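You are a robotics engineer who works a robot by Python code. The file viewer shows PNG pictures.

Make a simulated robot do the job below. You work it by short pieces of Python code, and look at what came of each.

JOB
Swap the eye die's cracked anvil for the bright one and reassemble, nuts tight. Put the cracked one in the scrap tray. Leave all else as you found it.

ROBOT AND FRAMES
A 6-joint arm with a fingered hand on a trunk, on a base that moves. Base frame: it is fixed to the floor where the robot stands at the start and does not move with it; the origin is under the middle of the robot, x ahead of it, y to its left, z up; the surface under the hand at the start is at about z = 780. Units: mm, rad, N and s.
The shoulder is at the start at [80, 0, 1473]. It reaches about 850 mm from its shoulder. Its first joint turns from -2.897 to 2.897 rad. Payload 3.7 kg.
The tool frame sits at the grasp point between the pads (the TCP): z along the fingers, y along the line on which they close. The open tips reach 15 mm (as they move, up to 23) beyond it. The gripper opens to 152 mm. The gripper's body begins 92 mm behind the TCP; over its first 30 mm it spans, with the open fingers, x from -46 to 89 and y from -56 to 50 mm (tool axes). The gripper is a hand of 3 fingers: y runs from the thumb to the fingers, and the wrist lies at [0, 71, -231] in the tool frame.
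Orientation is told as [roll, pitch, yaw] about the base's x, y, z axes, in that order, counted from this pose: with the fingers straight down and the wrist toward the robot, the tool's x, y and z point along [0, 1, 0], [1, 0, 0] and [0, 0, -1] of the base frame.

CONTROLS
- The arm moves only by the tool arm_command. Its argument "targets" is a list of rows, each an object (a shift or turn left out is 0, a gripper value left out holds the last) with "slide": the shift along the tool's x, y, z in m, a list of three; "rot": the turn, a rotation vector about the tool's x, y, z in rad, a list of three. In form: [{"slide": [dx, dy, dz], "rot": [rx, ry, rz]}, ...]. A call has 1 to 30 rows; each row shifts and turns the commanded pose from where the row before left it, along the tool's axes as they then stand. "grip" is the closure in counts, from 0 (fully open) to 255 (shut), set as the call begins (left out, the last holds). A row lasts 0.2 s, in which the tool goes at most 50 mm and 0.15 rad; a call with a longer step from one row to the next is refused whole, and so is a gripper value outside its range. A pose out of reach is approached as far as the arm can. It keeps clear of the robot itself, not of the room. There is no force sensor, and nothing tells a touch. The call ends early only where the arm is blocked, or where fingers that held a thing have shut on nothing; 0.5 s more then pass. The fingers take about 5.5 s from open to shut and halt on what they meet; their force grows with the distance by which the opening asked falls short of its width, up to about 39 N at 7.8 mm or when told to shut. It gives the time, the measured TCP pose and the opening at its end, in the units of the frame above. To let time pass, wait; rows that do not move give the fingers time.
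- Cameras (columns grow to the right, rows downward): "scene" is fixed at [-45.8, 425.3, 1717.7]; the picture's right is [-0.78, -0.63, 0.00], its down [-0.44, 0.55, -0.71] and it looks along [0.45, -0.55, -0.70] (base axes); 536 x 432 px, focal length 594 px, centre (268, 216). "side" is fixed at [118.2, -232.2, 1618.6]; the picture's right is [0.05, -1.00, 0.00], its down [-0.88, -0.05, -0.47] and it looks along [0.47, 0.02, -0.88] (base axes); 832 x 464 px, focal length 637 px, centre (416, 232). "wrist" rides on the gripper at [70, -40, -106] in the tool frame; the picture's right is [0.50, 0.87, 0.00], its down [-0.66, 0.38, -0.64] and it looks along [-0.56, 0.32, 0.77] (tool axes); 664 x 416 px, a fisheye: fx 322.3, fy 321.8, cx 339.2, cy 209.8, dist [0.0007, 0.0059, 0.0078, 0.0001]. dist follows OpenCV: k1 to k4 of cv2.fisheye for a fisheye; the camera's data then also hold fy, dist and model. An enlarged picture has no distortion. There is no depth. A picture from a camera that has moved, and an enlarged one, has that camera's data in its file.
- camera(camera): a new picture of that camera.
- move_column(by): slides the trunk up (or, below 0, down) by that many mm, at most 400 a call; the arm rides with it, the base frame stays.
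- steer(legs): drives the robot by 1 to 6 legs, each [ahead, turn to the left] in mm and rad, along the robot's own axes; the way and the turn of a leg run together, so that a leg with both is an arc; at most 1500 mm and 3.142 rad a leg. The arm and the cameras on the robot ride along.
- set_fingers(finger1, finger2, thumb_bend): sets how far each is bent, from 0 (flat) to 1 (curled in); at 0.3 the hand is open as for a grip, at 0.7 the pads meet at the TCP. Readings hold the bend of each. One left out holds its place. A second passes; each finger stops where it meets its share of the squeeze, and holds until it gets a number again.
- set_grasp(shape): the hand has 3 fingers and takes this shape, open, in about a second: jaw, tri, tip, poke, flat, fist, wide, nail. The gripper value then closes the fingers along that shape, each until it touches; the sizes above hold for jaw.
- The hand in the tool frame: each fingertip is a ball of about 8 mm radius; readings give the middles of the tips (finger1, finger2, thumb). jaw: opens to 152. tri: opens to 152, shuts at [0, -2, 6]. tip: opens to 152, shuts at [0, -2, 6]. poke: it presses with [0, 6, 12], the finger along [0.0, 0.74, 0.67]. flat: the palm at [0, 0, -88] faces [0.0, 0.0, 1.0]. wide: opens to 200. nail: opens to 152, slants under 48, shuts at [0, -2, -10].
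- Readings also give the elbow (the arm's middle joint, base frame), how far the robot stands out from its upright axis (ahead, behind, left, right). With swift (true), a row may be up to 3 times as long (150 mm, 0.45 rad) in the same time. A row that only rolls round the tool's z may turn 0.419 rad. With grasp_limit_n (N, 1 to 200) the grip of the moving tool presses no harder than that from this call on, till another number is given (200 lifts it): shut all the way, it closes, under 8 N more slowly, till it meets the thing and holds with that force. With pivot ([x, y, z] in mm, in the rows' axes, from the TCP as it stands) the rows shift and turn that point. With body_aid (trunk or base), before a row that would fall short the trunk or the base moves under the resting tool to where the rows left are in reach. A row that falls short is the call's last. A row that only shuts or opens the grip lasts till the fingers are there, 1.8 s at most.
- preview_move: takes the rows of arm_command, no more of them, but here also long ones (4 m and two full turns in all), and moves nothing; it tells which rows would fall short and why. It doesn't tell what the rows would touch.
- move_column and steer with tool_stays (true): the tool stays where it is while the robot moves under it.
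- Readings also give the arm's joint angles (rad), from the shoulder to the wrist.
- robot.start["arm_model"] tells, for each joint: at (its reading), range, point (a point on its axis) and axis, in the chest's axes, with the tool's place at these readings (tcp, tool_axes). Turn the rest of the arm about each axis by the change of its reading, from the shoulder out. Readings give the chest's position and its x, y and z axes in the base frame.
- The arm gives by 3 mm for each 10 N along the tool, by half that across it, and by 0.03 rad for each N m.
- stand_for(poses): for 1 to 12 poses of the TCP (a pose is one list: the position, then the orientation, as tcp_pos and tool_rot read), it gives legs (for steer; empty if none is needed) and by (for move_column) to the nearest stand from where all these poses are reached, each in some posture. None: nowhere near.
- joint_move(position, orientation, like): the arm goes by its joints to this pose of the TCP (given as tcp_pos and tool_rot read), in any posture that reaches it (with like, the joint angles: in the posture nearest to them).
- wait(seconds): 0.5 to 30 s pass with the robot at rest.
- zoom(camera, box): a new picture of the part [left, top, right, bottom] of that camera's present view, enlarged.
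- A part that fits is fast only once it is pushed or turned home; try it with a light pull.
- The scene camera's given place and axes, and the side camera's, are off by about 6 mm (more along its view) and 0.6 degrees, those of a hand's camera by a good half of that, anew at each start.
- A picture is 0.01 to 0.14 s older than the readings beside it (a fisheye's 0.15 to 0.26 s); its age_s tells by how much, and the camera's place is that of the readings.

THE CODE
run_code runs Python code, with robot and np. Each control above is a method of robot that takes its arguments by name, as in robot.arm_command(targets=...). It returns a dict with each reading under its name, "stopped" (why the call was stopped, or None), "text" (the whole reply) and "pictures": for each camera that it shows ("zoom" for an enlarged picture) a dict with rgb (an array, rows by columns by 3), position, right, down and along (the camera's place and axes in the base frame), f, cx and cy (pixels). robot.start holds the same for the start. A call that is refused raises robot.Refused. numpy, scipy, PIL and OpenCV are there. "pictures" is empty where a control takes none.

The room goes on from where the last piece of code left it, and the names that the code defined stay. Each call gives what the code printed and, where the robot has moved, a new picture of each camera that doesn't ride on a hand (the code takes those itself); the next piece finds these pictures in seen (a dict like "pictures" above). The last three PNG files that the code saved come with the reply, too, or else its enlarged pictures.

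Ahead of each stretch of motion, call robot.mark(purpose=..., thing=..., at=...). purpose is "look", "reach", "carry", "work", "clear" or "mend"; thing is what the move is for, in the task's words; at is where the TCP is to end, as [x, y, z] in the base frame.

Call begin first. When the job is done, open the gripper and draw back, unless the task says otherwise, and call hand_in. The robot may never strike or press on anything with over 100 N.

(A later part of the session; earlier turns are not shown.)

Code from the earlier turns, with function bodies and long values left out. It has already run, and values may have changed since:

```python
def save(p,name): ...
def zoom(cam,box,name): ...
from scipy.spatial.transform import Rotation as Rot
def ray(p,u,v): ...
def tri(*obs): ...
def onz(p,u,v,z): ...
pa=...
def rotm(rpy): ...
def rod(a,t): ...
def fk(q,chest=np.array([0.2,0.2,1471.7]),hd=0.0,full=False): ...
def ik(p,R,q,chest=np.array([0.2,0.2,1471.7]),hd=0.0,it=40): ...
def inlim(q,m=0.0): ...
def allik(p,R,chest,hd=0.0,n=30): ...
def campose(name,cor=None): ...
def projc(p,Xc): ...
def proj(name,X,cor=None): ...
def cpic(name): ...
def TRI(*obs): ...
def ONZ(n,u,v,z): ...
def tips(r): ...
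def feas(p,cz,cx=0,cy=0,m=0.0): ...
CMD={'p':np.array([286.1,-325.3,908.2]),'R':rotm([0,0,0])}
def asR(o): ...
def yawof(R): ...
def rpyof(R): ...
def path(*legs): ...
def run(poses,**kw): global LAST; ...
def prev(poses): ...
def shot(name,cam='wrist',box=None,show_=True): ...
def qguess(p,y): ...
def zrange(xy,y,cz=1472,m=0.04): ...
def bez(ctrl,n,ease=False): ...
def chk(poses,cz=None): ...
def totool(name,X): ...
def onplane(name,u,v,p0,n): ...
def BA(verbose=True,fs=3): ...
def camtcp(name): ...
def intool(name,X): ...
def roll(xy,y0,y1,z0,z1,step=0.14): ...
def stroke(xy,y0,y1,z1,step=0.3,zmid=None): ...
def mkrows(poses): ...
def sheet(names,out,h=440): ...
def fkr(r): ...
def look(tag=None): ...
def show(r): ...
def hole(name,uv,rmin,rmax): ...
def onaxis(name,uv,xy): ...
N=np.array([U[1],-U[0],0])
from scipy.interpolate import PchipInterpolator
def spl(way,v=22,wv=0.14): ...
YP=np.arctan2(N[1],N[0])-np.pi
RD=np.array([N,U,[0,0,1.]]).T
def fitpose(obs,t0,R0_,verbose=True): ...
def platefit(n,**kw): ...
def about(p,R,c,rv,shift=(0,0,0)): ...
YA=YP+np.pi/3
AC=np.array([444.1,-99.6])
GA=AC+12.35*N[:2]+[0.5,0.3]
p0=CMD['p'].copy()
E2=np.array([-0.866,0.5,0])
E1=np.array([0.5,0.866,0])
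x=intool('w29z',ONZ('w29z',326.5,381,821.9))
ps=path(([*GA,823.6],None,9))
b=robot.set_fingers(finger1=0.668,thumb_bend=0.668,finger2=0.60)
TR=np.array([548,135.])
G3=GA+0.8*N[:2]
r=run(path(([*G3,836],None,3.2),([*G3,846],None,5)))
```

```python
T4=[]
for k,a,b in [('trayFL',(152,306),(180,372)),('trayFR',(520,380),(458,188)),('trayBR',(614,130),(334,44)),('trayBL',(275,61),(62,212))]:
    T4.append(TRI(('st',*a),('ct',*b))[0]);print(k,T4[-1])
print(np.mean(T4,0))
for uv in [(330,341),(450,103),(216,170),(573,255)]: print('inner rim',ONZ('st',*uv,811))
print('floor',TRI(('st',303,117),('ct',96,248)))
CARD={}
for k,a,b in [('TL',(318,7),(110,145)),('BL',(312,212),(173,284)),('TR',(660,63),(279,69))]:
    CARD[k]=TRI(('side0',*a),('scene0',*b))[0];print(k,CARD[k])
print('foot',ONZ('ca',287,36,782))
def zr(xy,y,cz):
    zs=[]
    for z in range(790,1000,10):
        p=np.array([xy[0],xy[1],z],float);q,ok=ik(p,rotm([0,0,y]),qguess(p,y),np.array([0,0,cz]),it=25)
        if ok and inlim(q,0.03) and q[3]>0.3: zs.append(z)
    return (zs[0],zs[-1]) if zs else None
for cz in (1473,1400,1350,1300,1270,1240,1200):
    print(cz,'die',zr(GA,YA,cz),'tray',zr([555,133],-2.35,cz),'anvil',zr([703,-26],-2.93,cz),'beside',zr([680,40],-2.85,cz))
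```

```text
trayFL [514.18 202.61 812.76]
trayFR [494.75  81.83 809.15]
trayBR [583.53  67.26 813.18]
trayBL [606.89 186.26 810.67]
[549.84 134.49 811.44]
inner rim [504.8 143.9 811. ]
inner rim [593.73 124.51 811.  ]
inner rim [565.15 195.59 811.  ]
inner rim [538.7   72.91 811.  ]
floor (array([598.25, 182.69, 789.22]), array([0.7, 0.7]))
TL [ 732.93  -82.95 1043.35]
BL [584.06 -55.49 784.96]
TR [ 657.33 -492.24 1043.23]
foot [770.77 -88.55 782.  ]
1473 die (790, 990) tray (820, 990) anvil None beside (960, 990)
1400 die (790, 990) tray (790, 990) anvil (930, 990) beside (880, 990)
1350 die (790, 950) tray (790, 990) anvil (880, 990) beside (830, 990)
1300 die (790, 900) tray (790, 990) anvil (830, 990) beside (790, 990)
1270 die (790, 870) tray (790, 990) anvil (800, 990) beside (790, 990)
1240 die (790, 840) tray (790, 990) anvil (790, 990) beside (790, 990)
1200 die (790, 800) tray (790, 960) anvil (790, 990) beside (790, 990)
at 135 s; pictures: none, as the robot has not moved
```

```python
AW,AL,AH=14.8,19.85,23.8
t,R=fitpose([('w32z',(-AW,AL,0),(226,449.5)),('w32z',(-AW,-AL,0),(429.5,459)),('w32z',(AW,-AL,0),(441,339.5)),('w32z',(0,0,-0.6),(327.5,396)),('c32z',(AW,AL,0),(199,184)),('c32z',(AW,-AL,0),(279,119)),('c32z',(-AW,AL,0),(254,230)),('c32z',(-AW,AL,-AH),(257,269)),('c32z',(0,0,-0.6),(266,175.5))],[444,-100,840],RD)
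GT=np.array([559.4,132.7]);YT=-2.35
ps=spl([[*CMD['p'],YA],[478,-98,878,YA-0.02],[520,-40,888,YA-0.06],[552,80,880,YT+0.02],[*GT,856,YT]],v=30);chk(ps)
run(ps)
r=robot.move_column(by=-218,tool_stays=True);LAST=r;show(r);print(r['text'])
CBOX=[55,300,165,400];a=look();shot('w33z',box=[190,30,490,330]);shot('c33z',cam='scene',box=[55,290,165,400]);shot('s33z',cam='side',box=[262,255,402,333])
```

```text
t [443.49 -99.25 840.46] rot(deg, own axes) [-3.1  -0.21 -0.01] rms 2.31
########## end [-0.19  0.5   0.    0.79  0.55 -0.77  2.24] min q4 0.79 min q6 -1.38 max|q7| 2.24 maxstep 29.6 mm 0.020 rad
t 137.9 stop None err [ 0.8  0.7 -0.4] rerr [ 0.04 -4.24  5.  ] w 15.3 r [18.05 33.49 17.6 ] q [-0.19, 0.503, 0.0, 0.792, 0.555, -0.77, 2.234] chest 1473.3
t 141.6 stop None err [ 0.2  0.9 -0.1] rerr [ 0.04 -4.24  5.  ] w 15.3 r [18.05 33.49 17.6 ] q [-0.19, 0.515, 0.0, 1.625, 0.375, -1.536, 2.639] chest 1254.3
clock: 141.6
tcp_pos: [559.6, 133.6, 855.9]
tool_rot: [0.003, 0.003, -2.345]
grip_width: 15.3
shape: fingers
bend: [0.64, 0.56, 0.67]
fingertips: [[15.7, 8.9, 9.0], [-28.8, 17.1, 7.9], [0.4, -17.6, 8.1]]
joint angles: [-0.19, 0.515, 0.0, 1.625, 0.375, -1.536, 2.639]
elbow: [273.3, 38.1, 973.6]
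trunk travel left (down, up): [-615.0, 225.0]
robot x, y, heading: [3.4, 0.9, 0.001]
stands out: [668.0, 268.0, 304.0, 304.0]
chest position: [0.6, 0.2, 1254.3]
chest axes: [[1.0, 0.0, -0.0004], [0.0, 1.0, -0.0001], [0.0004, 0.0001, 1.0]]
look 33 camtcp [560.49 132.97 854.83] err [ 1.09  0.27 -1.17] [-0.24 -2.11  4.89]
at 142 s; pictures: scene, side, w33z.png, c33z.png, s33z.png
```

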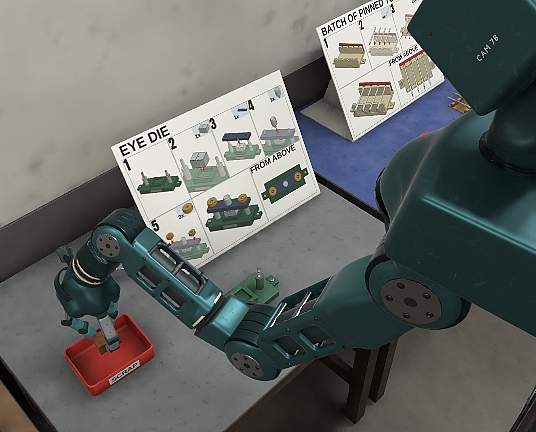

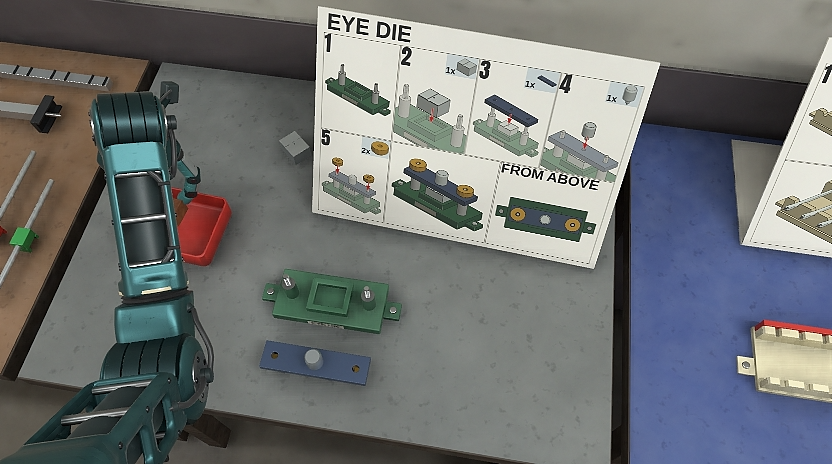

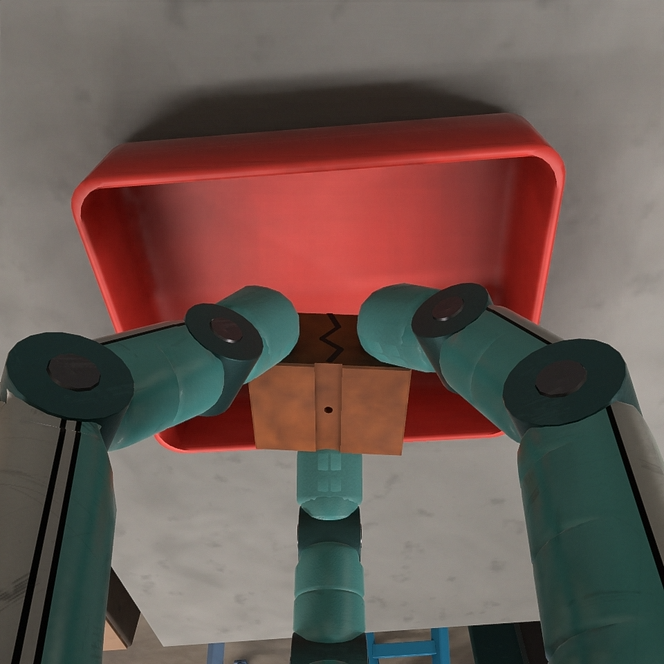

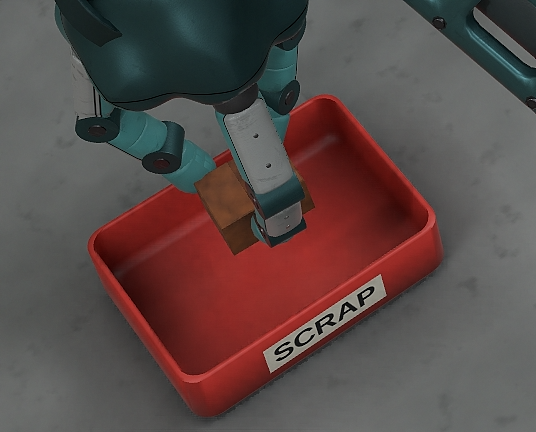

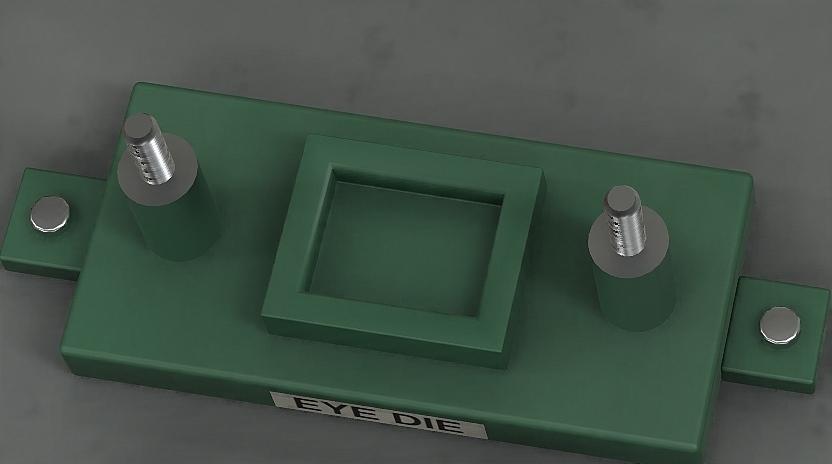

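```python
for uv in [(331.5,162),(506.5,193),(479,319),(299,292)]: print('pocket',ONZ('s33z',*uv,806.3))
for uv in [(307,133),(544,167),(505,350),(262,315)]: print('socket',ONZ('s33z',*uv,806.3))
ps=path(([*GT,820],None,12),([*GT,811.3],None,3));chk(ps);r=run(ps);print(r['fingertips'])
a=look();shot('c34z',cam='scene',box=[55,300,165,400],show_=False)
robot.mark(purpose='clear',thing='cracked anvil',at=[*GT,850])
r=robot.set_fingers(finger1=0.605,thumb_bend=0.605,finger2=0.535);LAST=r;show(r)
a=look();shot('c35z',cam='scene',box=[55,300,165,400],show_=False);sheet(['c34z','c35z','w35x'],'s0')
shot('sa2',cam='side',box=[230,105,368,182]);
```

```text
pocket [463.01 -81.07 806.3 ]
pocket [ 457.02 -121.98  806.3 ]
pocket [ 426.18 -118.68  806.3 ]
pocket [430.93 -77.41 806.3 ]
socket [470.01 -74.58 806.3 ]
socket [ 463.82 -129.98  806.3 ]
socket [ 419.05 -125.22  806.3 ]
socket [425.07 -69.75 806.3 ]
###### end [-0.19  0.46  0.    1.53  0.38 -1.41  2.59] min q4 1.53 min q6 -1.51 max|q7| 2.63 maxstep 12.0 mm 0.000 rad
t 143.1 stop None err [ 1.3  1.  -0.1] rerr [ 0.75 -4.94  4.99] w 15.3 r [18.05 33.49 17.6 ] q [-0.188, 0.468, 0.0, 1.525, 0.382, -1.4, 2.583] chest 1254.4
[[15.7, 8.9, 9.0], [-28.8, 17.1, 7.9], [0.4, -17.6, 8.1]]
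look 34 camtcp [560.27 132.19 809.44] err [ 0.87 -0.51 -1.86] [ 2.08 -3.88  5.31]
t 144.4 stop None err [ 0.7 -0.1 -0.6] rerr [-0.69 -2.13  5.  ] w 34.0 r [27.3  36.55 30.2 ] q [-0.187, 0.466, 0.0, 1.525, 0.384, -1.401, 2.583] chest 1254.3
look 35 camtcp [559.35 131.2  809.35] err [-0.05 -1.5  -1.95] [1.17 2.9  5.14]
at 144 s; pictures: scene, side, s0.png, sa2.png
```

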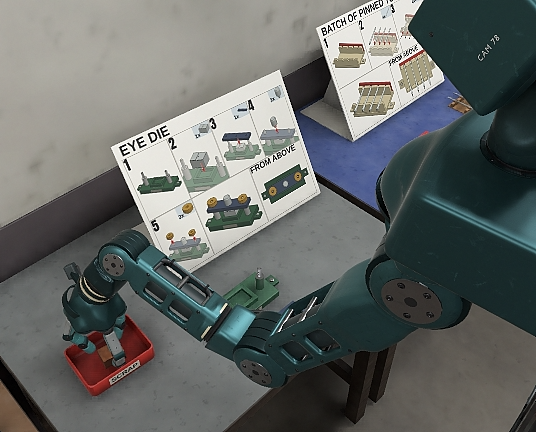

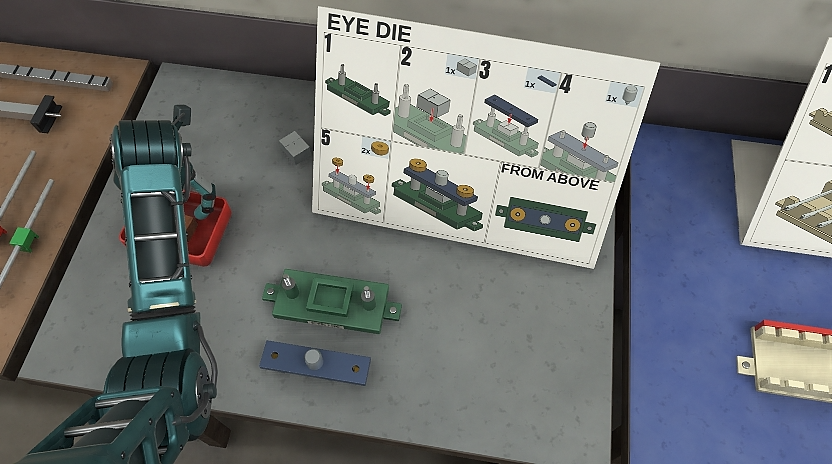

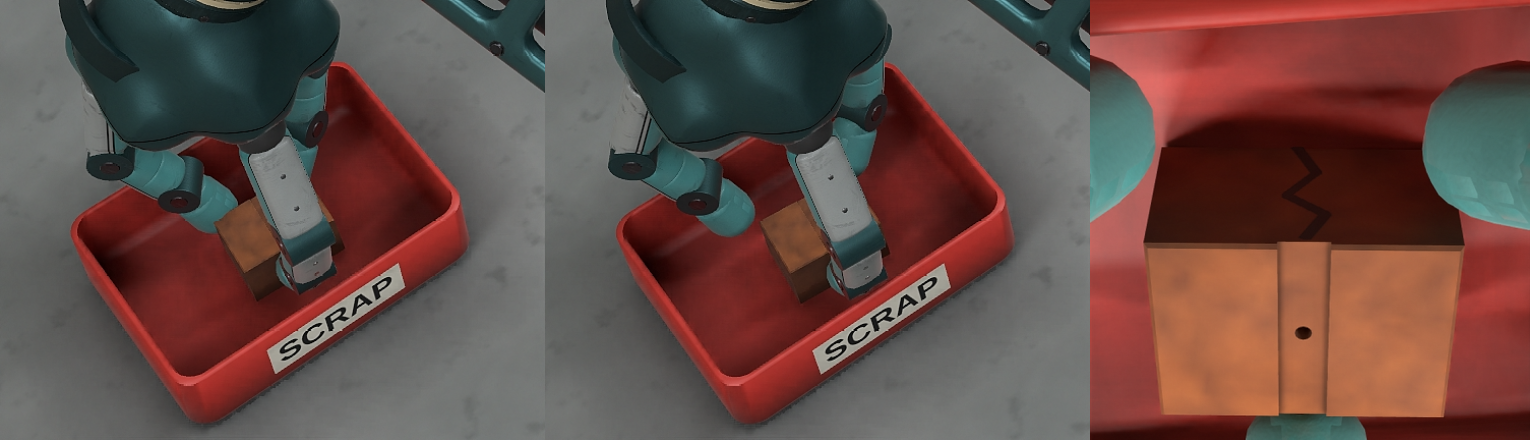

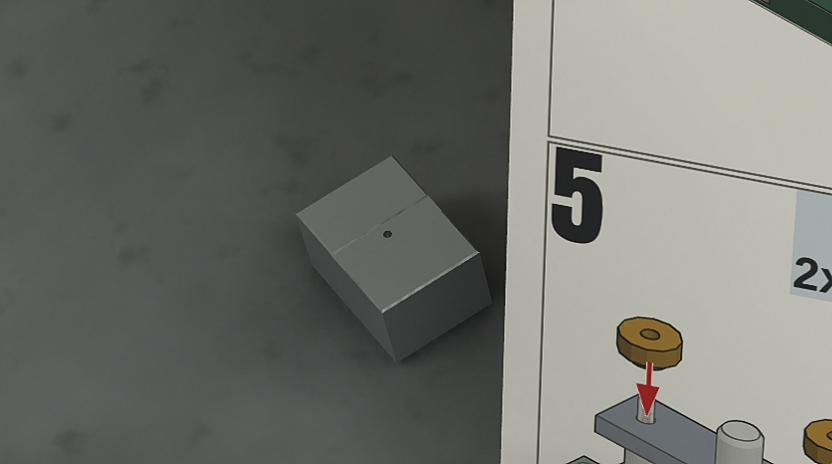

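```python
cu=CARD['TR']-CARD['TL'];cv_=CARD['TL']-CARD['BL'];LU,LV=np.linalg.norm(cu),np.linalg.norm(cv_);cu=cu/LU;cv_=cv_/LV
def dcard(X):
    d=X-CARD['BL'];return np.linalg.norm(d-np.clip(d@cu,0,LU)*cu-np.clip(d@cv_,0,LV)*cv_)
SPH=[('palm',(r*np.cos(a),r*np.sin(a),z),0) for z,r in ((-92,56),(-107,56),(-122,54),(-141,46)) for a in np.arange(0,6.28,0.26)]
SPH+=[('link',(0,71*s,-146-85*s),38) for s in np.linspace(0,1,7)]+[('wrist',(0,71,-231),58),('cam',(75,-43,-113),24),('brk',(55,-32,-130),14)]
SPH+=[('fing',(r*np.cos(a),r*np.sin(a),z),14) for a in np.radians([30,150,270]) for r,z in ((62,-46),(52,-70),(48,-16))]
def clear(p,R):
    o={}
    for n,c,r in SPH: o[n]=min(o.get(n,1e9),round(dcard(p+R@np.array(c,float))-r))
    return o
BA_=[ONZ('sa2',*pa[k][0],803.7) for k in 'ABCD'];BB_=[ONZ('ca',*pa[k][1],803.7) for k in 'ABCD'];print(np.mean(BA_,0),np.mean(BB_,0))
BC=(np.mean(BA_,0)+np.mean(BB_,0))/2;YB=np.radians(-168.4)
def dirv(deg): return np.array([np.cos(np.radians(deg)),np.sin(np.radians(deg)),0])
def leanpose(a_long,a_short,c=BC,y=YB):
    f2=dirv(np.degrees(y)-60);th=dirv(np.degrees(y)-150)
    rv=np.radians(a_long)*np.cross([0,0,1],th)+np.radians(a_short)*np.cross([0,0,1],f2)
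    return about(c-12*f2+[0,0,0.5],rotm([0,0,y]),c-[0,0,5.5],rv)
for al,as_ in ((0,0),(5,0),(7,0),(10,0),(5,3),(7,3),(8,4),(12,3)):
    p,R=leanpose(al,as_);out=[]
    for cz in (1254,1220,1190):
        q,ok=ik(p,R,qguess(p,YB),np.array([0,0,cz]));out.append((ok and inlim(q),q[[3,5,6]]))
    print(al,as_,p,clear(p,R),out)
```

```text
[693.53 -17.59 803.7 ] [693.43 -16.3  803.7 ]
0 0 [701.45 -25.92 804.2 ] {'palm': 6, 'link': 8, 'wrist': 33, 'cam': 63, 'brk': 50, 'fing': 30} [(True, array([ 0.63, -0.88,  2.78])), (True, array([ 0.8 , -1.03,  2.82])), (True, array([ 0.89, -1.13,  2.85]))]
5 0 [701.84 -25.57 804.18] {'palm': 14, 'link': 18, 'wrist': 31, 'cam': 69, 'brk': 59, 'fing': 32} [(False, array([ 0.27, -0.75,  2.79])), (True, array([ 0.61, -1.  ,  2.84])), (True, array([ 0.74, -1.12,  2.86]))]
7 0 [702.   -25.43 804.16] {'palm': 17, 'link': 22, 'wrist': 31, 'cam': 71, 'brk': 62, 'fing': 33} [(False, array([ 0.58, -0.95,  2.85])), (True, array([ 0.5 , -0.96,  2.85])), (True, array([ 0.66, -1.1 ,  2.86]))]
10 0 [702.23 -25.23 804.11] {'palm': 24, 'link': 29, 'wrist': 32, 'cam': 76, 'brk': 68, 'fing': 35} [(False, array([ 0.34, -0.87,  2.87])), (False, array([ 0.43, -0.96,  2.87])), (True, array([ 0.49, -1.05,  2.87]))]
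5 3 [701.64 -25.31 804.8 ] {'palm': 14, 'link': 25, 'wrist': 41, 'cam': 62, 'brk': 54, 'fing': 28} [(True, array([ 0.54, -0.86,  2.84])), (True, array([ 0.73, -1.02,  2.86])), (True, array([ 0.84, -1.13,  2.87]))]
7 3 [701.81 -25.16 804.77] {'palm': 18, 'link': 29, 'wrist': 42, 'cam': 65, 'brk': 58, 'fing': 30} [(True, array([ 0.39, -0.8 ,  2.85])), (True, array([ 0.65, -1.01,  2.87])), (True, array([ 0.77, -1.12,  2.87]))]
8 4 [701.82 -24.99 804.96] {'palm': 20, 'link': 33, 'wrist': 45, 'cam': 65, 'brk': 59, 'fing': 29} [(True, array([ 0.38, -0.8 ,  2.87])), (True, array([ 0.65, -1.01,  2.88])), (True, array([ 0.77, -1.12,  2.88]))]
12 3 [702.21 -24.8  804.68] {'palm': 28, 'link': 40, 'wrist': 44, 'cam': 73, 'brk': 68, 'fing': 33} [(False, array([ 0.36, -0.86,  2.9 ])), (False, array([ 0.34, -0.91,  2.9 ])), (True, array([ 0.54, -1.06,  2.9 ]))]
at 144 s; pictures: none, as the robot has not moved
```

```python
from scipy.spatial.transform import Slerp
def splR(way,v=22,wv=0.14):
    """smooth path through (pos,R) waypoints, starting at the present pose"""
    way=[(CMD['p'],CMD['R'])]+[(np.array(p,float),asR(R)) for p,R in way];Rr=way[0][1]
    W=np.array([np.r_[p,Rot.from_matrix(R@Rr.T).as_rotvec()] for p,R in way])
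    cost=lambda d: np.maximum(np.linalg.norm(d[:,:3],axis=1)/v,np.linalg.norm(d[:,3:],axis=1)/wv)
    s=np.r_[0,np.cumsum(cost(np.diff(W,axis=0)))];f=PchipInterpolator(s,W);ss=np.linspace(0,s[-1],600)
    t=np.r_[0,np.cumsum(cost(np.diff(f(ss),axis=0)))];n=int(np.ceil(t[-1]))
    return [(w_[:3],Rot.from_rotvec(w_[3:]).as_matrix()@Rr) for w_ in f(np.interp(np.arange(1,n+1)/n*t[-1],t,ss))]
PB,RB=leanpose(6,3)
p0=CMD['p']+1.5*dirv(165)
ps=[(p0+[0,0,1],CMD['R'].copy())]+splR([(p0+[0,0,24],YT),([590,115,852],-2.5),([660,50,846],Rot.from_rotvec([0,0,0.14]).as_matrix()@RB),(PB+[1,12,28],RB)],v=24)
chk(ps);prev(ps)
for p,R in ps[-4:]+[(PB+[0,2,20],RB),(PB,RB)]: print(p,clear(p,R))
```

```text
############ end [ 0.    0.96  0.    0.66  0.06 -0.98  2.88] min q4 0.66 min q6 -1.48 max|q7| 2.89 maxstep 21.8 mm 0.085 rad
every row is in reach
fingertips at the last pose, as now bent (base frame): [[696.0, -38.0, 827.0], [679.0, 15.0, 822.0], [733.0, -7.0, 823.0]]
[667.6   40.64 844.65] {'palm': 67, 'link': 97, 'wrist': 120, 'cam': 60, 'brk': 78, 'fing': 40}
[680.4   23.27 841.38] {'palm': 51, 'link': 78, 'wrist': 100, 'cam': 51, 'brk': 64, 'fing': 26}
[692.1    5.29 837.32] {'palm': 35, 'link': 59, 'wrist': 81, 'cam': 48, 'brk': 53, 'fing': 20}
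[702.72 -13.24 832.79] {'palm': 22, 'link': 41, 'wrist': 61, 'cam': 51, 'brk': 49, 'fing': 20}
[701.72 -23.24 824.79] {'palm': 14, 'link': 30, 'wrist': 52, 'cam': 54, 'brk': 47, 'fing': 19}
[701.72 -25.24 804.79] {'palm': 16, 'link': 27, 'wrist': 41, 'cam': 64, 'brk': 56, 'fing': 29}
at 144 s; pictures: scene, side
```

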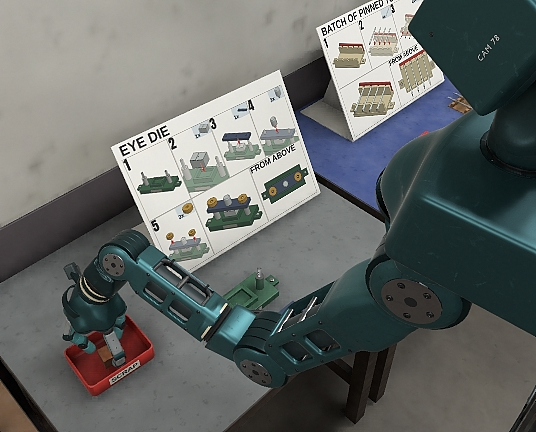

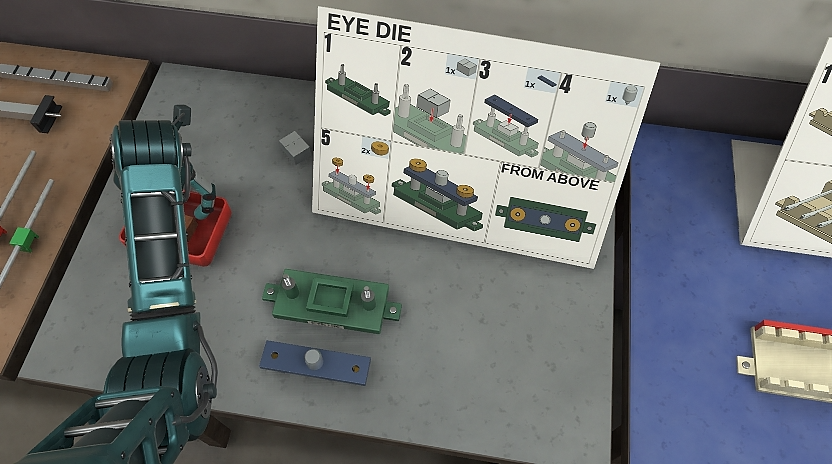

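```python
robot.mark(purpose='reach',thing='bright anvil',at=list(PB))
r=run(ps);print(r['fingertips'])
CBOX=[60,170,200,300];a=look();shot('w36z',box=[210,50,470,310]);shot('c36z',cam='scene',box=CBOX);shot('s36z',cam='side',box=[200,10,400,190])
print(proj('w36z',BA_),proj('w36z',BC))
```

```text
t 147.4 stop None err [ 2.38  2.24 -2.99] rerr [-4.58  1.71  2.56] w 32.2 r [27.77 41.37 26.7 ] q [0.0, 0.983, 0.0, 0.604, 0.052, -0.951, 2.883] chest 1256.5
[[23.8, 14.3, 6.5], [-35.7, 20.9, 5.5], [0.5, -26.7, 5.9]]
look 36 camtcp [704.74 -12.29 828.74] err [ 2.01  0.94 -4.05] [-4.99  2.7   3.69]
[[286.69 384.89]
 [282.52 273.01]
 [463.51 262.41]
 [449.23 375.13]] [[369.38 328.96]]
at 147 s; pictures: scene, side, w36z.png, c36z.png, s36z.png
```

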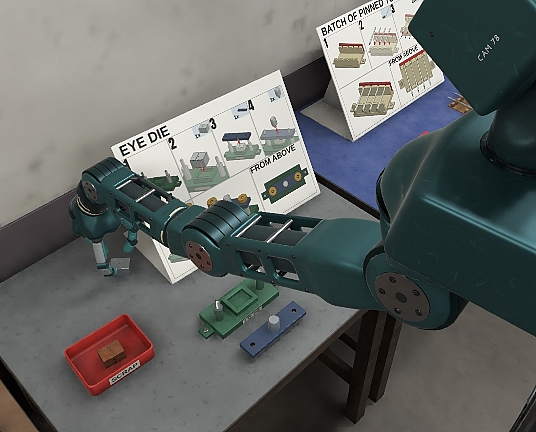

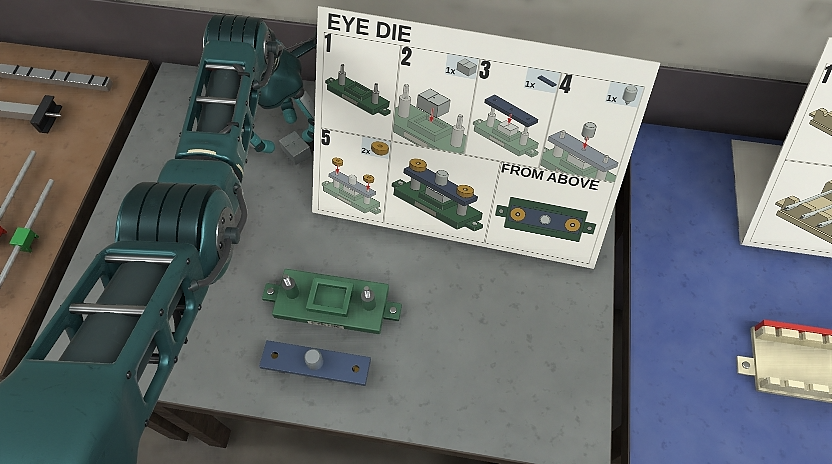

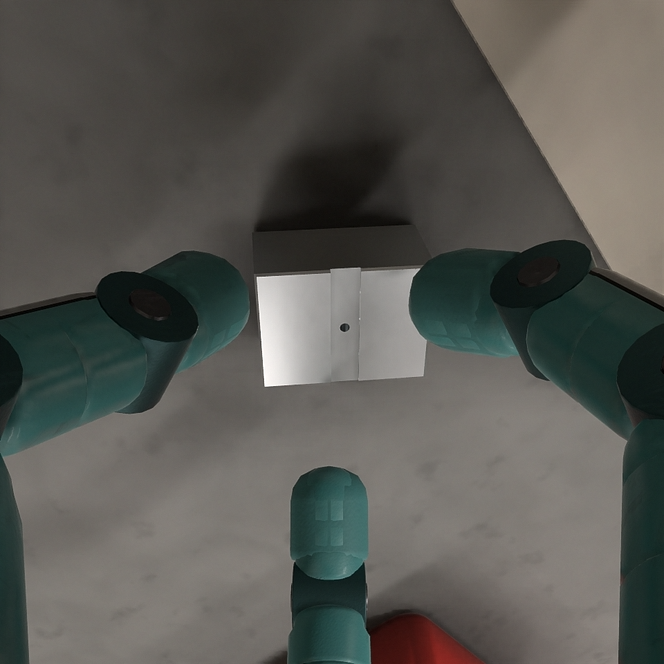

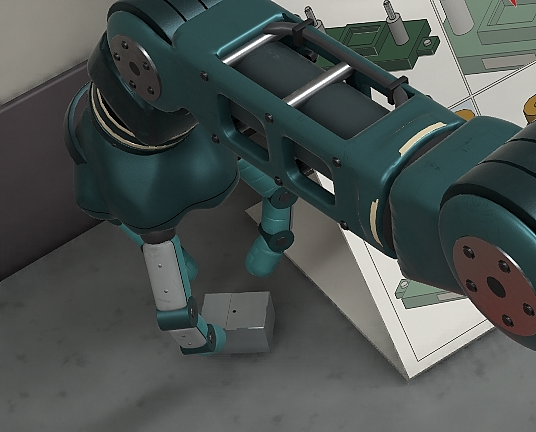

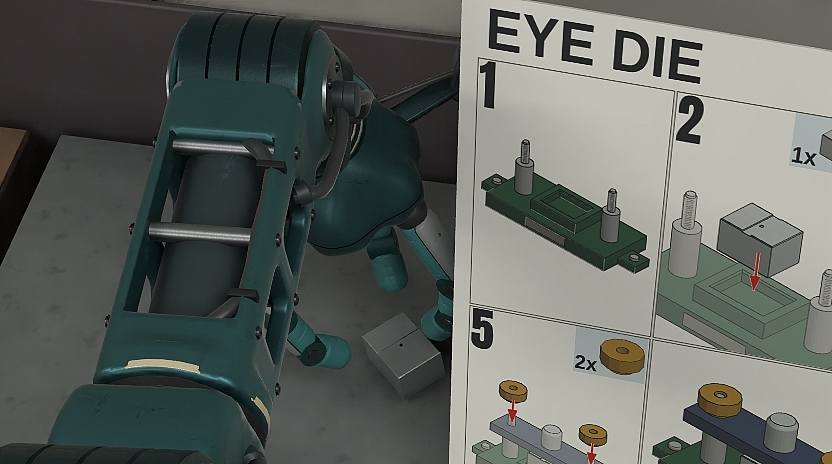

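```python
RBA=Rot.from_rotvec([0,0,np.radians(-48.4)]).as_matrix()  # anvil x: toward the finger pair
ob=[('w36z',(-AW,AL,0),(264,387)),('w36z',(AW,AL,0),(255.5,275)),('w36z',(-AW,-AL,0),(424,376)),('w36z',(AW,AL,-AH),(253,231)),('w36z',(AW,-AL,-AH),(413,224.5)),('w36z',(0,0,-0.6),(345,327))]
t,R=fitpose(ob,BC,RBA)
print(ONZ('w36z',345,327,803.1),TRI(('w36z',345,327),('sa2',387,234),('ca',267,214)))
print([ONZ('w36z',*uv,803.7) for uv in ((264,387),(255.5,275),(424,376))])
tc,Rc=camtcp('w36z');print(proj('s36z',tc+np.array(LAST['fingertips'])@Rc.T),proj('c36z',tc+np.array(LAST['fingertips'])@Rc.T))
# same fit for the cracked anvil seen before it was taken, as a check of the method
fitpose([('w29z',(-AW,AL,0),(236,438)),('w29z',(-AW,-AL,0),(419.5,437)),('w29z',(0,0,-0.6),(326.5,381)),('w29z',(AW,0,-0.6),(326,319)),('w29z',(AW,AL,-16.2),(230,279.5)),('w29z',(AW,-AL,-16.2),(421,279))],[444,-100,822],RD)
```

```text
t [696.57 -12.6  801.03] rot(deg, own axes) [0.36 0.19 0.21] rms 0.3
[697.97 -13.62 803.1 ] (array([695.98, -15.56, 800.84]), array([2.84, 1.22, 1.71]))
[array([702.48,  10.41, 803.7 ]), array([722.07, -11.32, 803.7 ]), array([673.79, -15.72, 803.7 ])]
[[431.59 321.19]
 [332.27 348.73]
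 [388.62 276.29]] [[254.6  263.25]
 [204.55 338.16]
 [178.55 270.77]]
t [446.1  -99.32 823.4 ] rot(deg, own axes) [ 0.52 -0.73  0.45] rms 0.42
at 147 s; pictures: none, as the robot has not moved
```

```python
p0=CMD['p'].copy();PB2=p0+[0.1,-8.7,-27.1]
ps=path((p0+[0.1,-8.7,-5],RB,6),(PB2,RB,8));chk(ps);prev(ps)
r=run(ps)
CBOX=[70,215,170,295];a=look();shot('w37z',box=[230,70,450,310]);shot('c37z',cam='scene',box=CBOX);shot('s37z',cam='side',box=[200,10,400,190])
```

```text
##### end [ 0.02  1.01  0.    0.45  0.08 -0.82  2.85] min q4 0.45 min q6 -0.96 max|q7| 2.87 maxstep 7.4 mm 0.000 rad
every row is in reach
fingertips at the last pose, as now bent (base frame): [[695.0, -48.0, 802.0], [676.0, 9.0, 797.0], [730.0, -16.0, 797.0]]
t 149.0 stop None err [ 1.38  0.74 -1.19] rerr [-3.61  1.91  3.5 ] w 32.2 r [27.77 41.37 26.7 ] q [0.016, 1.047, 0.0, 0.36, 0.075, -0.771, 2.847] chest 1256.5
look 37 camtcp [705.19 -21.74 802.46] err [ 2.36  0.19 -3.22] [-2.84  1.43  3.42]
at 149 s; pictures: scene, side, w37z.png, c37z.png, s37z.png
```

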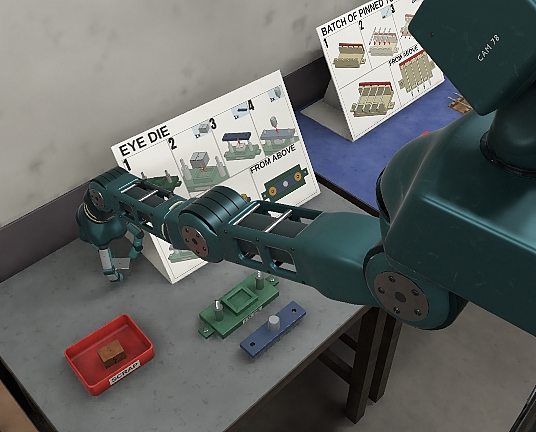

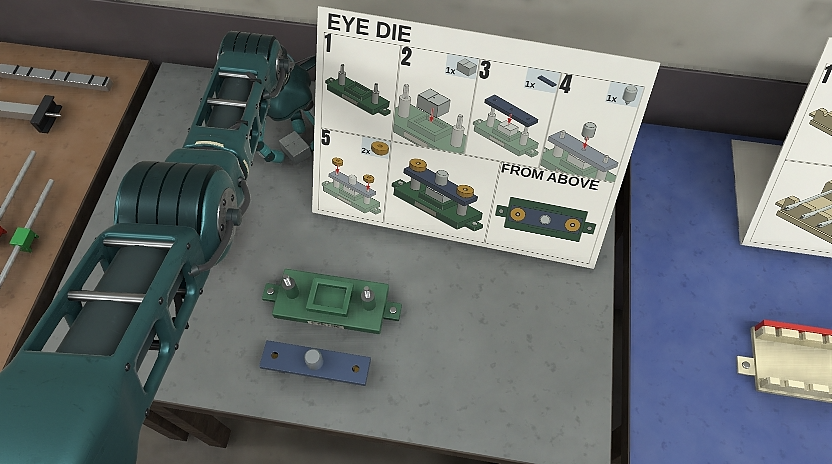

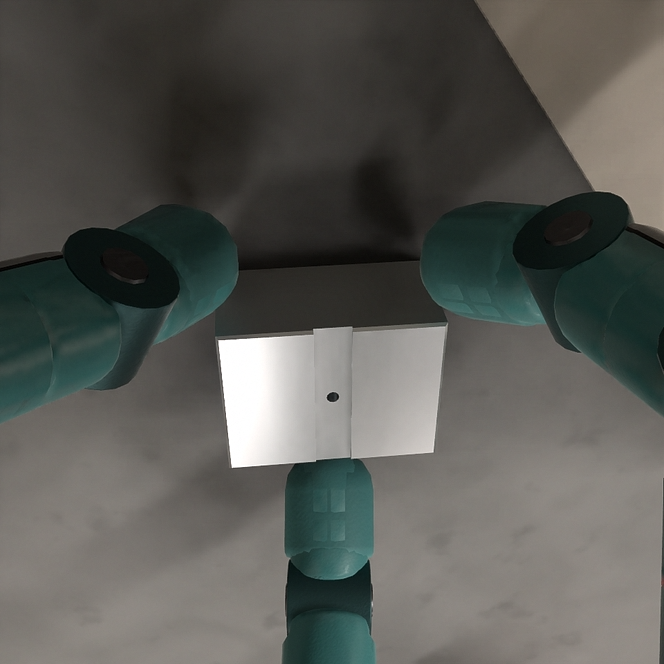

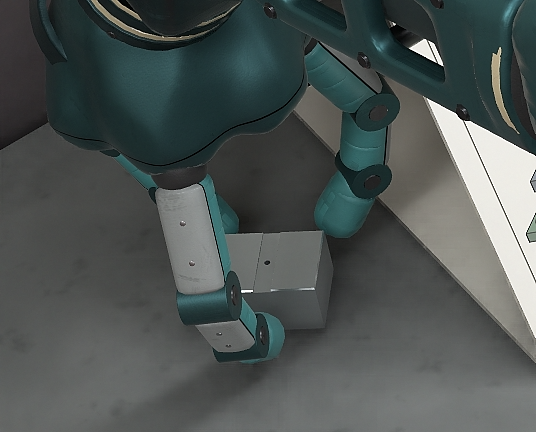

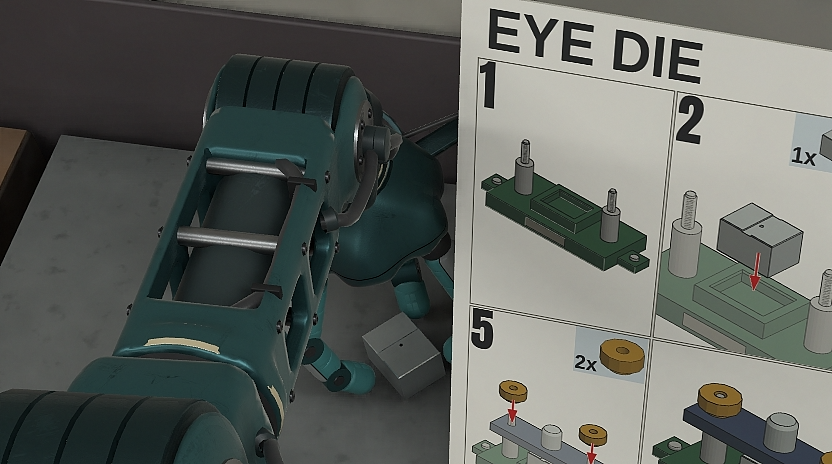

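```python
b=robot.set_fingers(finger1=0.668,thumb_bend=0.668,finger2=0.60);LAST=b;show(b);print(b['fingertips'],b['bend'])
a=look();shot('w38z',box=[230,70,450,310])
rr=np.hypot(*np.array(b['fingertips'])[:,:2].T)
if rr[1]>30:
    robot.mark(purpose='carry',thing='bright anvil',at=[*GA,826])
    r=run(path((PB2+[0,0.5,6],RB,3),(PB2+[-3,12,20],RB,9)));print(r['fingertips'])
    a=look();shot('w39z',box=[230,70,450,310]);shot('c39z',cam='scene',box=CBOX);shot('s39z',cam='side',box=[220,95,358,172])
```

```text
t 150.3 stop None err [ 1.48  0.24 -1.09] rerr [-4.58  1.71  3.56] w 7.2 r [11.94 36.62 13.21] q [0.017, 1.049, 0.0, 0.356, 0.075, -0.771, 2.845] chest 1256.2
[[10.2, 6.2, 6.0], [-31.6, 18.5, 8.5], [-0.6, -13.2, 4.7]] [0.68, 0.55, 0.66]
look 38 camtcp [704.73 -22.21 803.32] err [ 1.91 -0.27 -2.37] [-3.52  2.91  3.32]
t 151.8 stop None err [ 1.28  1.84 -3.59] rerr [-5.56  1.51  4.63] w 7.2 r [12.58 36.62 13.51] q [-0.005, 0.953, 0.0, 0.644, 0.047, -0.958, 2.89] chest 1256.2
[[11.0, 6.1, 4.5], [-31.6, 18.5, 8.5], [0.6, -13.5, 3.8]]
look 39 camtcp [700.73  -9.08 824.21] err [ 0.91  0.85 -1.47] [-2.71  0.45  2.71]
at 152 s; pictures: scene, side, w39z.png, c39z.png, s39z.png
```

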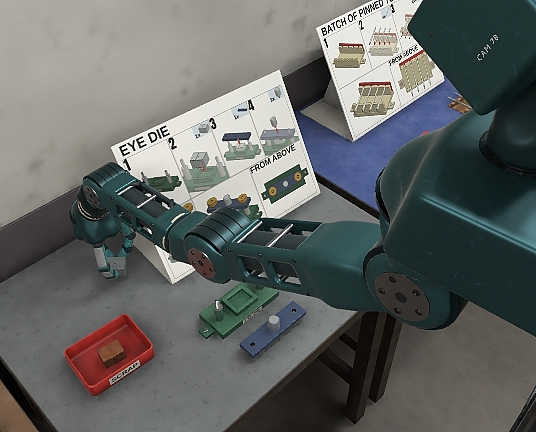

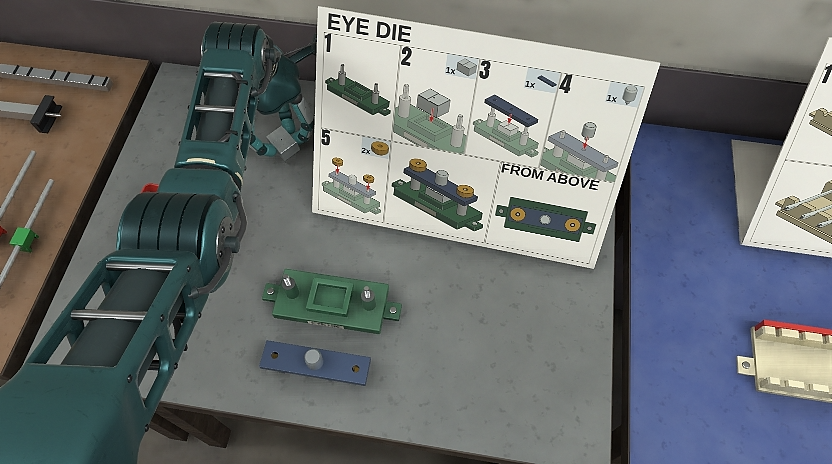

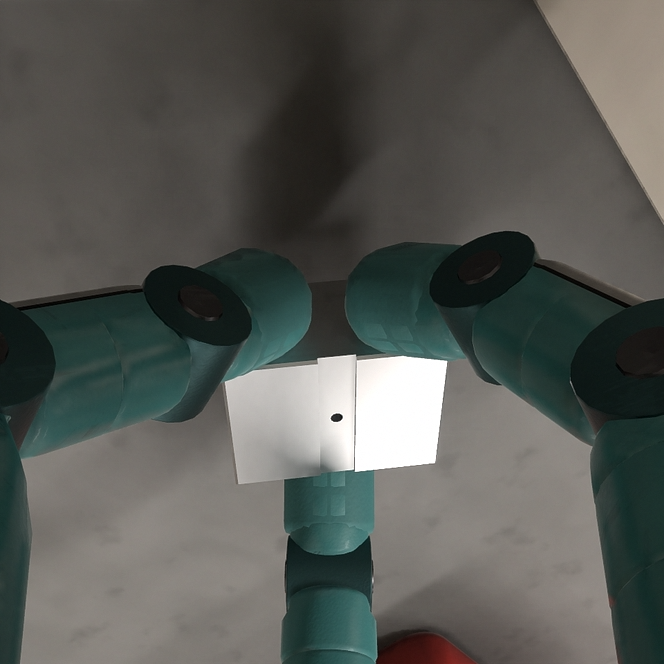

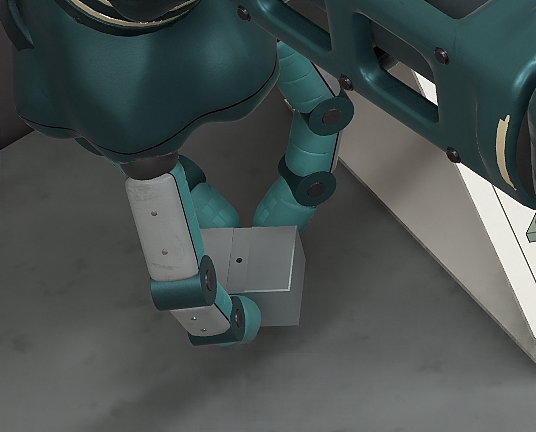

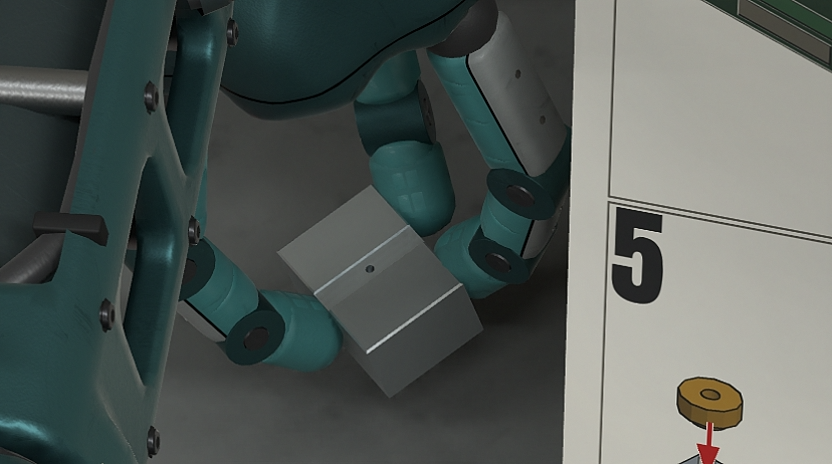

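```python
AMO={'A':(-AW,AL,0),'B':(AW,AL,0),'C':(AW,-AL,0),'D':(-AW,-AL,0),'Ab':(-AW,AL,-AH),'Bb':(AW,AL,-AH),'Cb':(AW,-AL,-AH),'Db':(-AW,-AL,-AH),'h':(0,0,-0.6)}
def ao(n,**kw): return [(n,AMO[k],uv) for k,uv in kw.items()]
print('table, fixed cams');fitpose(ao('sa2',A=(296,214),B=(391,156),C=(480,252),D=(383,313),Db=(398,363),h=(387,234))+ao('ca',A=(203,247),B=(215,183),C=(331,178),D=(320,243),Db=(329,287),Ab=(214,292),h=(267,214)),BC,RBA)
print('held, fixed cams');tf,Rf=fitpose(ao('s39z',A=(277,252),B=(371.5,185),C=(463,285),D=(367,354),Db=(390,399),Cb=(484,329),h=(370,269))+ao('c39z',C=(297,226),D=(291,291),Db=(299,325),h=(239,260)),BC,RBA)
print('held, wrist');tw,Rw=fitpose(ao('w39z',A=(237.5,484),D=(436.5,463),B=(223,371),h=(336.5,417.5))[:2]+ao('w39z',h=(336.5,417.5))+[('w39z',(AW,-3.3,-0.6),(356,355)),('w39z',(AW,3.3,-0.6),(317.5,358.5)),('w39z',(-AW,-3.3,0),(355.5,471.5))],BC,RBA)
tc,Rc=camtcp('w39z');print((tw-tc)@Rc)
```

```text
table, fixed cams
t [695.   -17.07 801.97] rot(deg, own axes) [0.49 0.34 0.24] rms 0.89
held, fixed cams
t [687.6   -1.72 821.99] rot(deg, own axes) [ 2.35 -6.35  0.98] rms 0.95
held, wrist
t [689.11   2.06 823.56] rot(deg, own axes) [ 1.5  -5.1   1.43] rms 0.37
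[-13.3    9.09  -0.09]
at 152 s; pictures: none, as the robot has not moved
```

```python
Rh=RBA@Rot.from_rotvec(np.radians([1.7,-6.0,1.0])).as_matrix();Rin=Rc.T@Rh;tin=(tw-tc)@Rc
RI=RD@Rin.T;PC=np.array([444.3,-99.8,822.5]);PI=PC-RI@tin;print(PI,np.degrees(rpyof(RI)))
print('tips at seat',PI+np.array(LAST['fingertips'])@RI.T)
def mixR(a,b,s): return Slerp([0,1],Rot.from_matrix([a,b]))(s).as_matrix()
ps=splR([([672,26,842],mixR(RB,RI,0.25)),([600,34,858],mixR(RB,RI,0.6)),([530,-20,866],mixR(RB,RI,0.85))],v=26)
chk(ps);prev(ps)
for p,R in ps: print(p,clear(p,R))
print(ik(*ps[-1],qguess(ps[-1][0],-2.3),np.array([0,0,1473])),ik(PI,RI,qguess(PI,-2.3),np.array([0,0,1473])))
```

```text
[ 460.35 -100.68  821.43] [   1.41   -8.24 -127.32]
tips at seat [[ 465.16 -112.7   818.12]
 [ 423.49  -97.27  814.91]
 [ 468.67  -90.91  815.75]]
######### end [ 0.1   0.49  0.    1.74  0.43 -1.81  2.41] min q4 0.79 min q6 -1.81 max|q7| 2.84 maxstep 24.0 mm 0.095 rad
every row is in reach
fingertips at the last pose, as now bent (base frame): [[535.0, -32.0, 862.0], [496.0, -12.0, 859.0], [540.0, -10.0, 860.0]]
[689.44  10.22 833.48] {'palm': 39, 'link': 64, 'wrist': 80, 'cam': 54, 'brk': 60, 'fing': 24}
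[673.31  25.57 841.5 ] {'palm': 52, 'link': 81, 'wrist': 98, 'cam': 58, 'brk': 70, 'fing': 27}
[650.8   30.19 848.26] {'palm': 59, 'link': 90, 'wrist': 113, 'cam': 57, 'brk': 74, 'fing': 28}
[627.48  32.78 853.31] {'palm': 67, 'link': 101, 'wrist': 128, 'cam': 58, 'brk': 80, 'fing': 34}
[603.87  33.97 857.42] {'palm': 78, 'link': 112, 'wrist': 143, 'cam': 62, 'brk': 88, 'fing': 44}
[580.76  29.59 860.81] {'palm': 86, 'link': 122, 'wrist': 157, 'cam': 65, 'brk': 94, 'fing': 51}
[561.    16.39 863.43] {'palm': 88, 'link': 125, 'wrist': 165, 'cam': 61, 'brk': 93, 'fing': 55}
[544.43  -0.85 865.14] {'palm': 90, 'link': 127, 'wrist': 173, 'cam': 57, 'brk': 91, 'fing': 61}
[530. -20. 866.] {'palm': 91, 'link': 128, 'wrist': 180, 'cam': 54, 'brk': 91, 'fing': 69}
(array([ 0.1 ,  0.39,  0.  ,  1.05,  0.47, -1.1 ,  2.07]), True) (array([ 0.34,  0.28,  0.  ,  1.05,  0.56, -1.19,  1.69]), True)
at 152 s; pictures: scene, side
```

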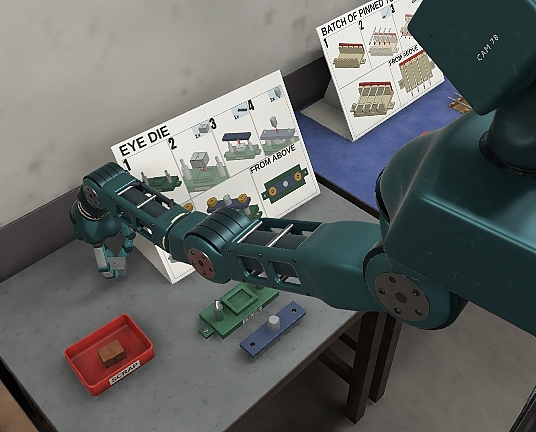

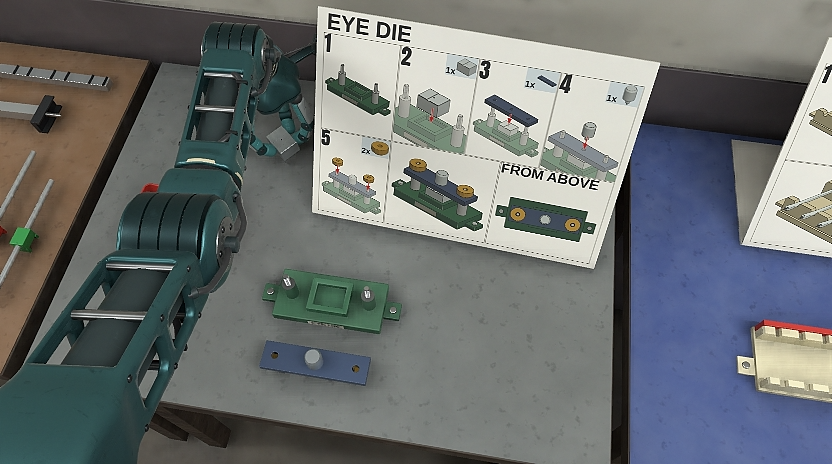

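```python
run(ps)
r=robot.move_column(by=217,tool_stays=True);LAST=r;show(r)
ps=splR([([500,-72,867],RI),([470,-98,858],RI),(PI+[0,0,18],RI)],v=20);chk(ps)
r=run(ps);print(r['fingertips'])
CBOX=[195,258,285,330];a=look();shot('w40z',box=[230,70,450,310]);shot('c40z',cam='scene',box=CBOX);shot('s40z',cam='side',box=[262,255,402,333])
```

```text
t 154.0 stop None err [-1.3 -0.  -1.2] rerr [-2.25 -3.29  0.52] w 21.6 r [22.3 32.2 19.9] q [0.101, 0.485, 0.0, 1.747, 0.429, -1.815, 2.405] chest 1256.2
t 157.7 stop None err [ 0.8 -0.7 -2.4] rerr [-3.01 -1.2   2.38] w 21.6 r [22.3 32.2 19.9] q [0.101, 0.398, 0.0, 1.044, 0.469, -1.096, 2.068] chest 1471.6
####### end [ 0.34  0.26  0.    1.17  0.55 -1.27  1.74] min q4 1.08 min q6 -1.31 max|q7| 2.00 maxstep 17.6 mm 0.046 rad
t 159.6 stop None err [ 0.55 -1.22 -3.23] rerr [ 0.06  1.92 -2.03] w 21.6 r [22.3 32.2 19.9] q [0.347, 0.265, 0.0, 1.147, 0.548, -1.26, 1.733] chest 1471.5
[[19.4, 11.0, 8.4], [-28.0, 15.9, 6.9], [-0.3, -19.9, 7.7]]
look 40 camtcp [ 460.16 -102.16  835.87] err [-0.19 -1.47 -3.56] [-1.01  3.16  0.06]
at 160 s; pictures: scene, side, w40z.png, c40z.png, s40z.png
```

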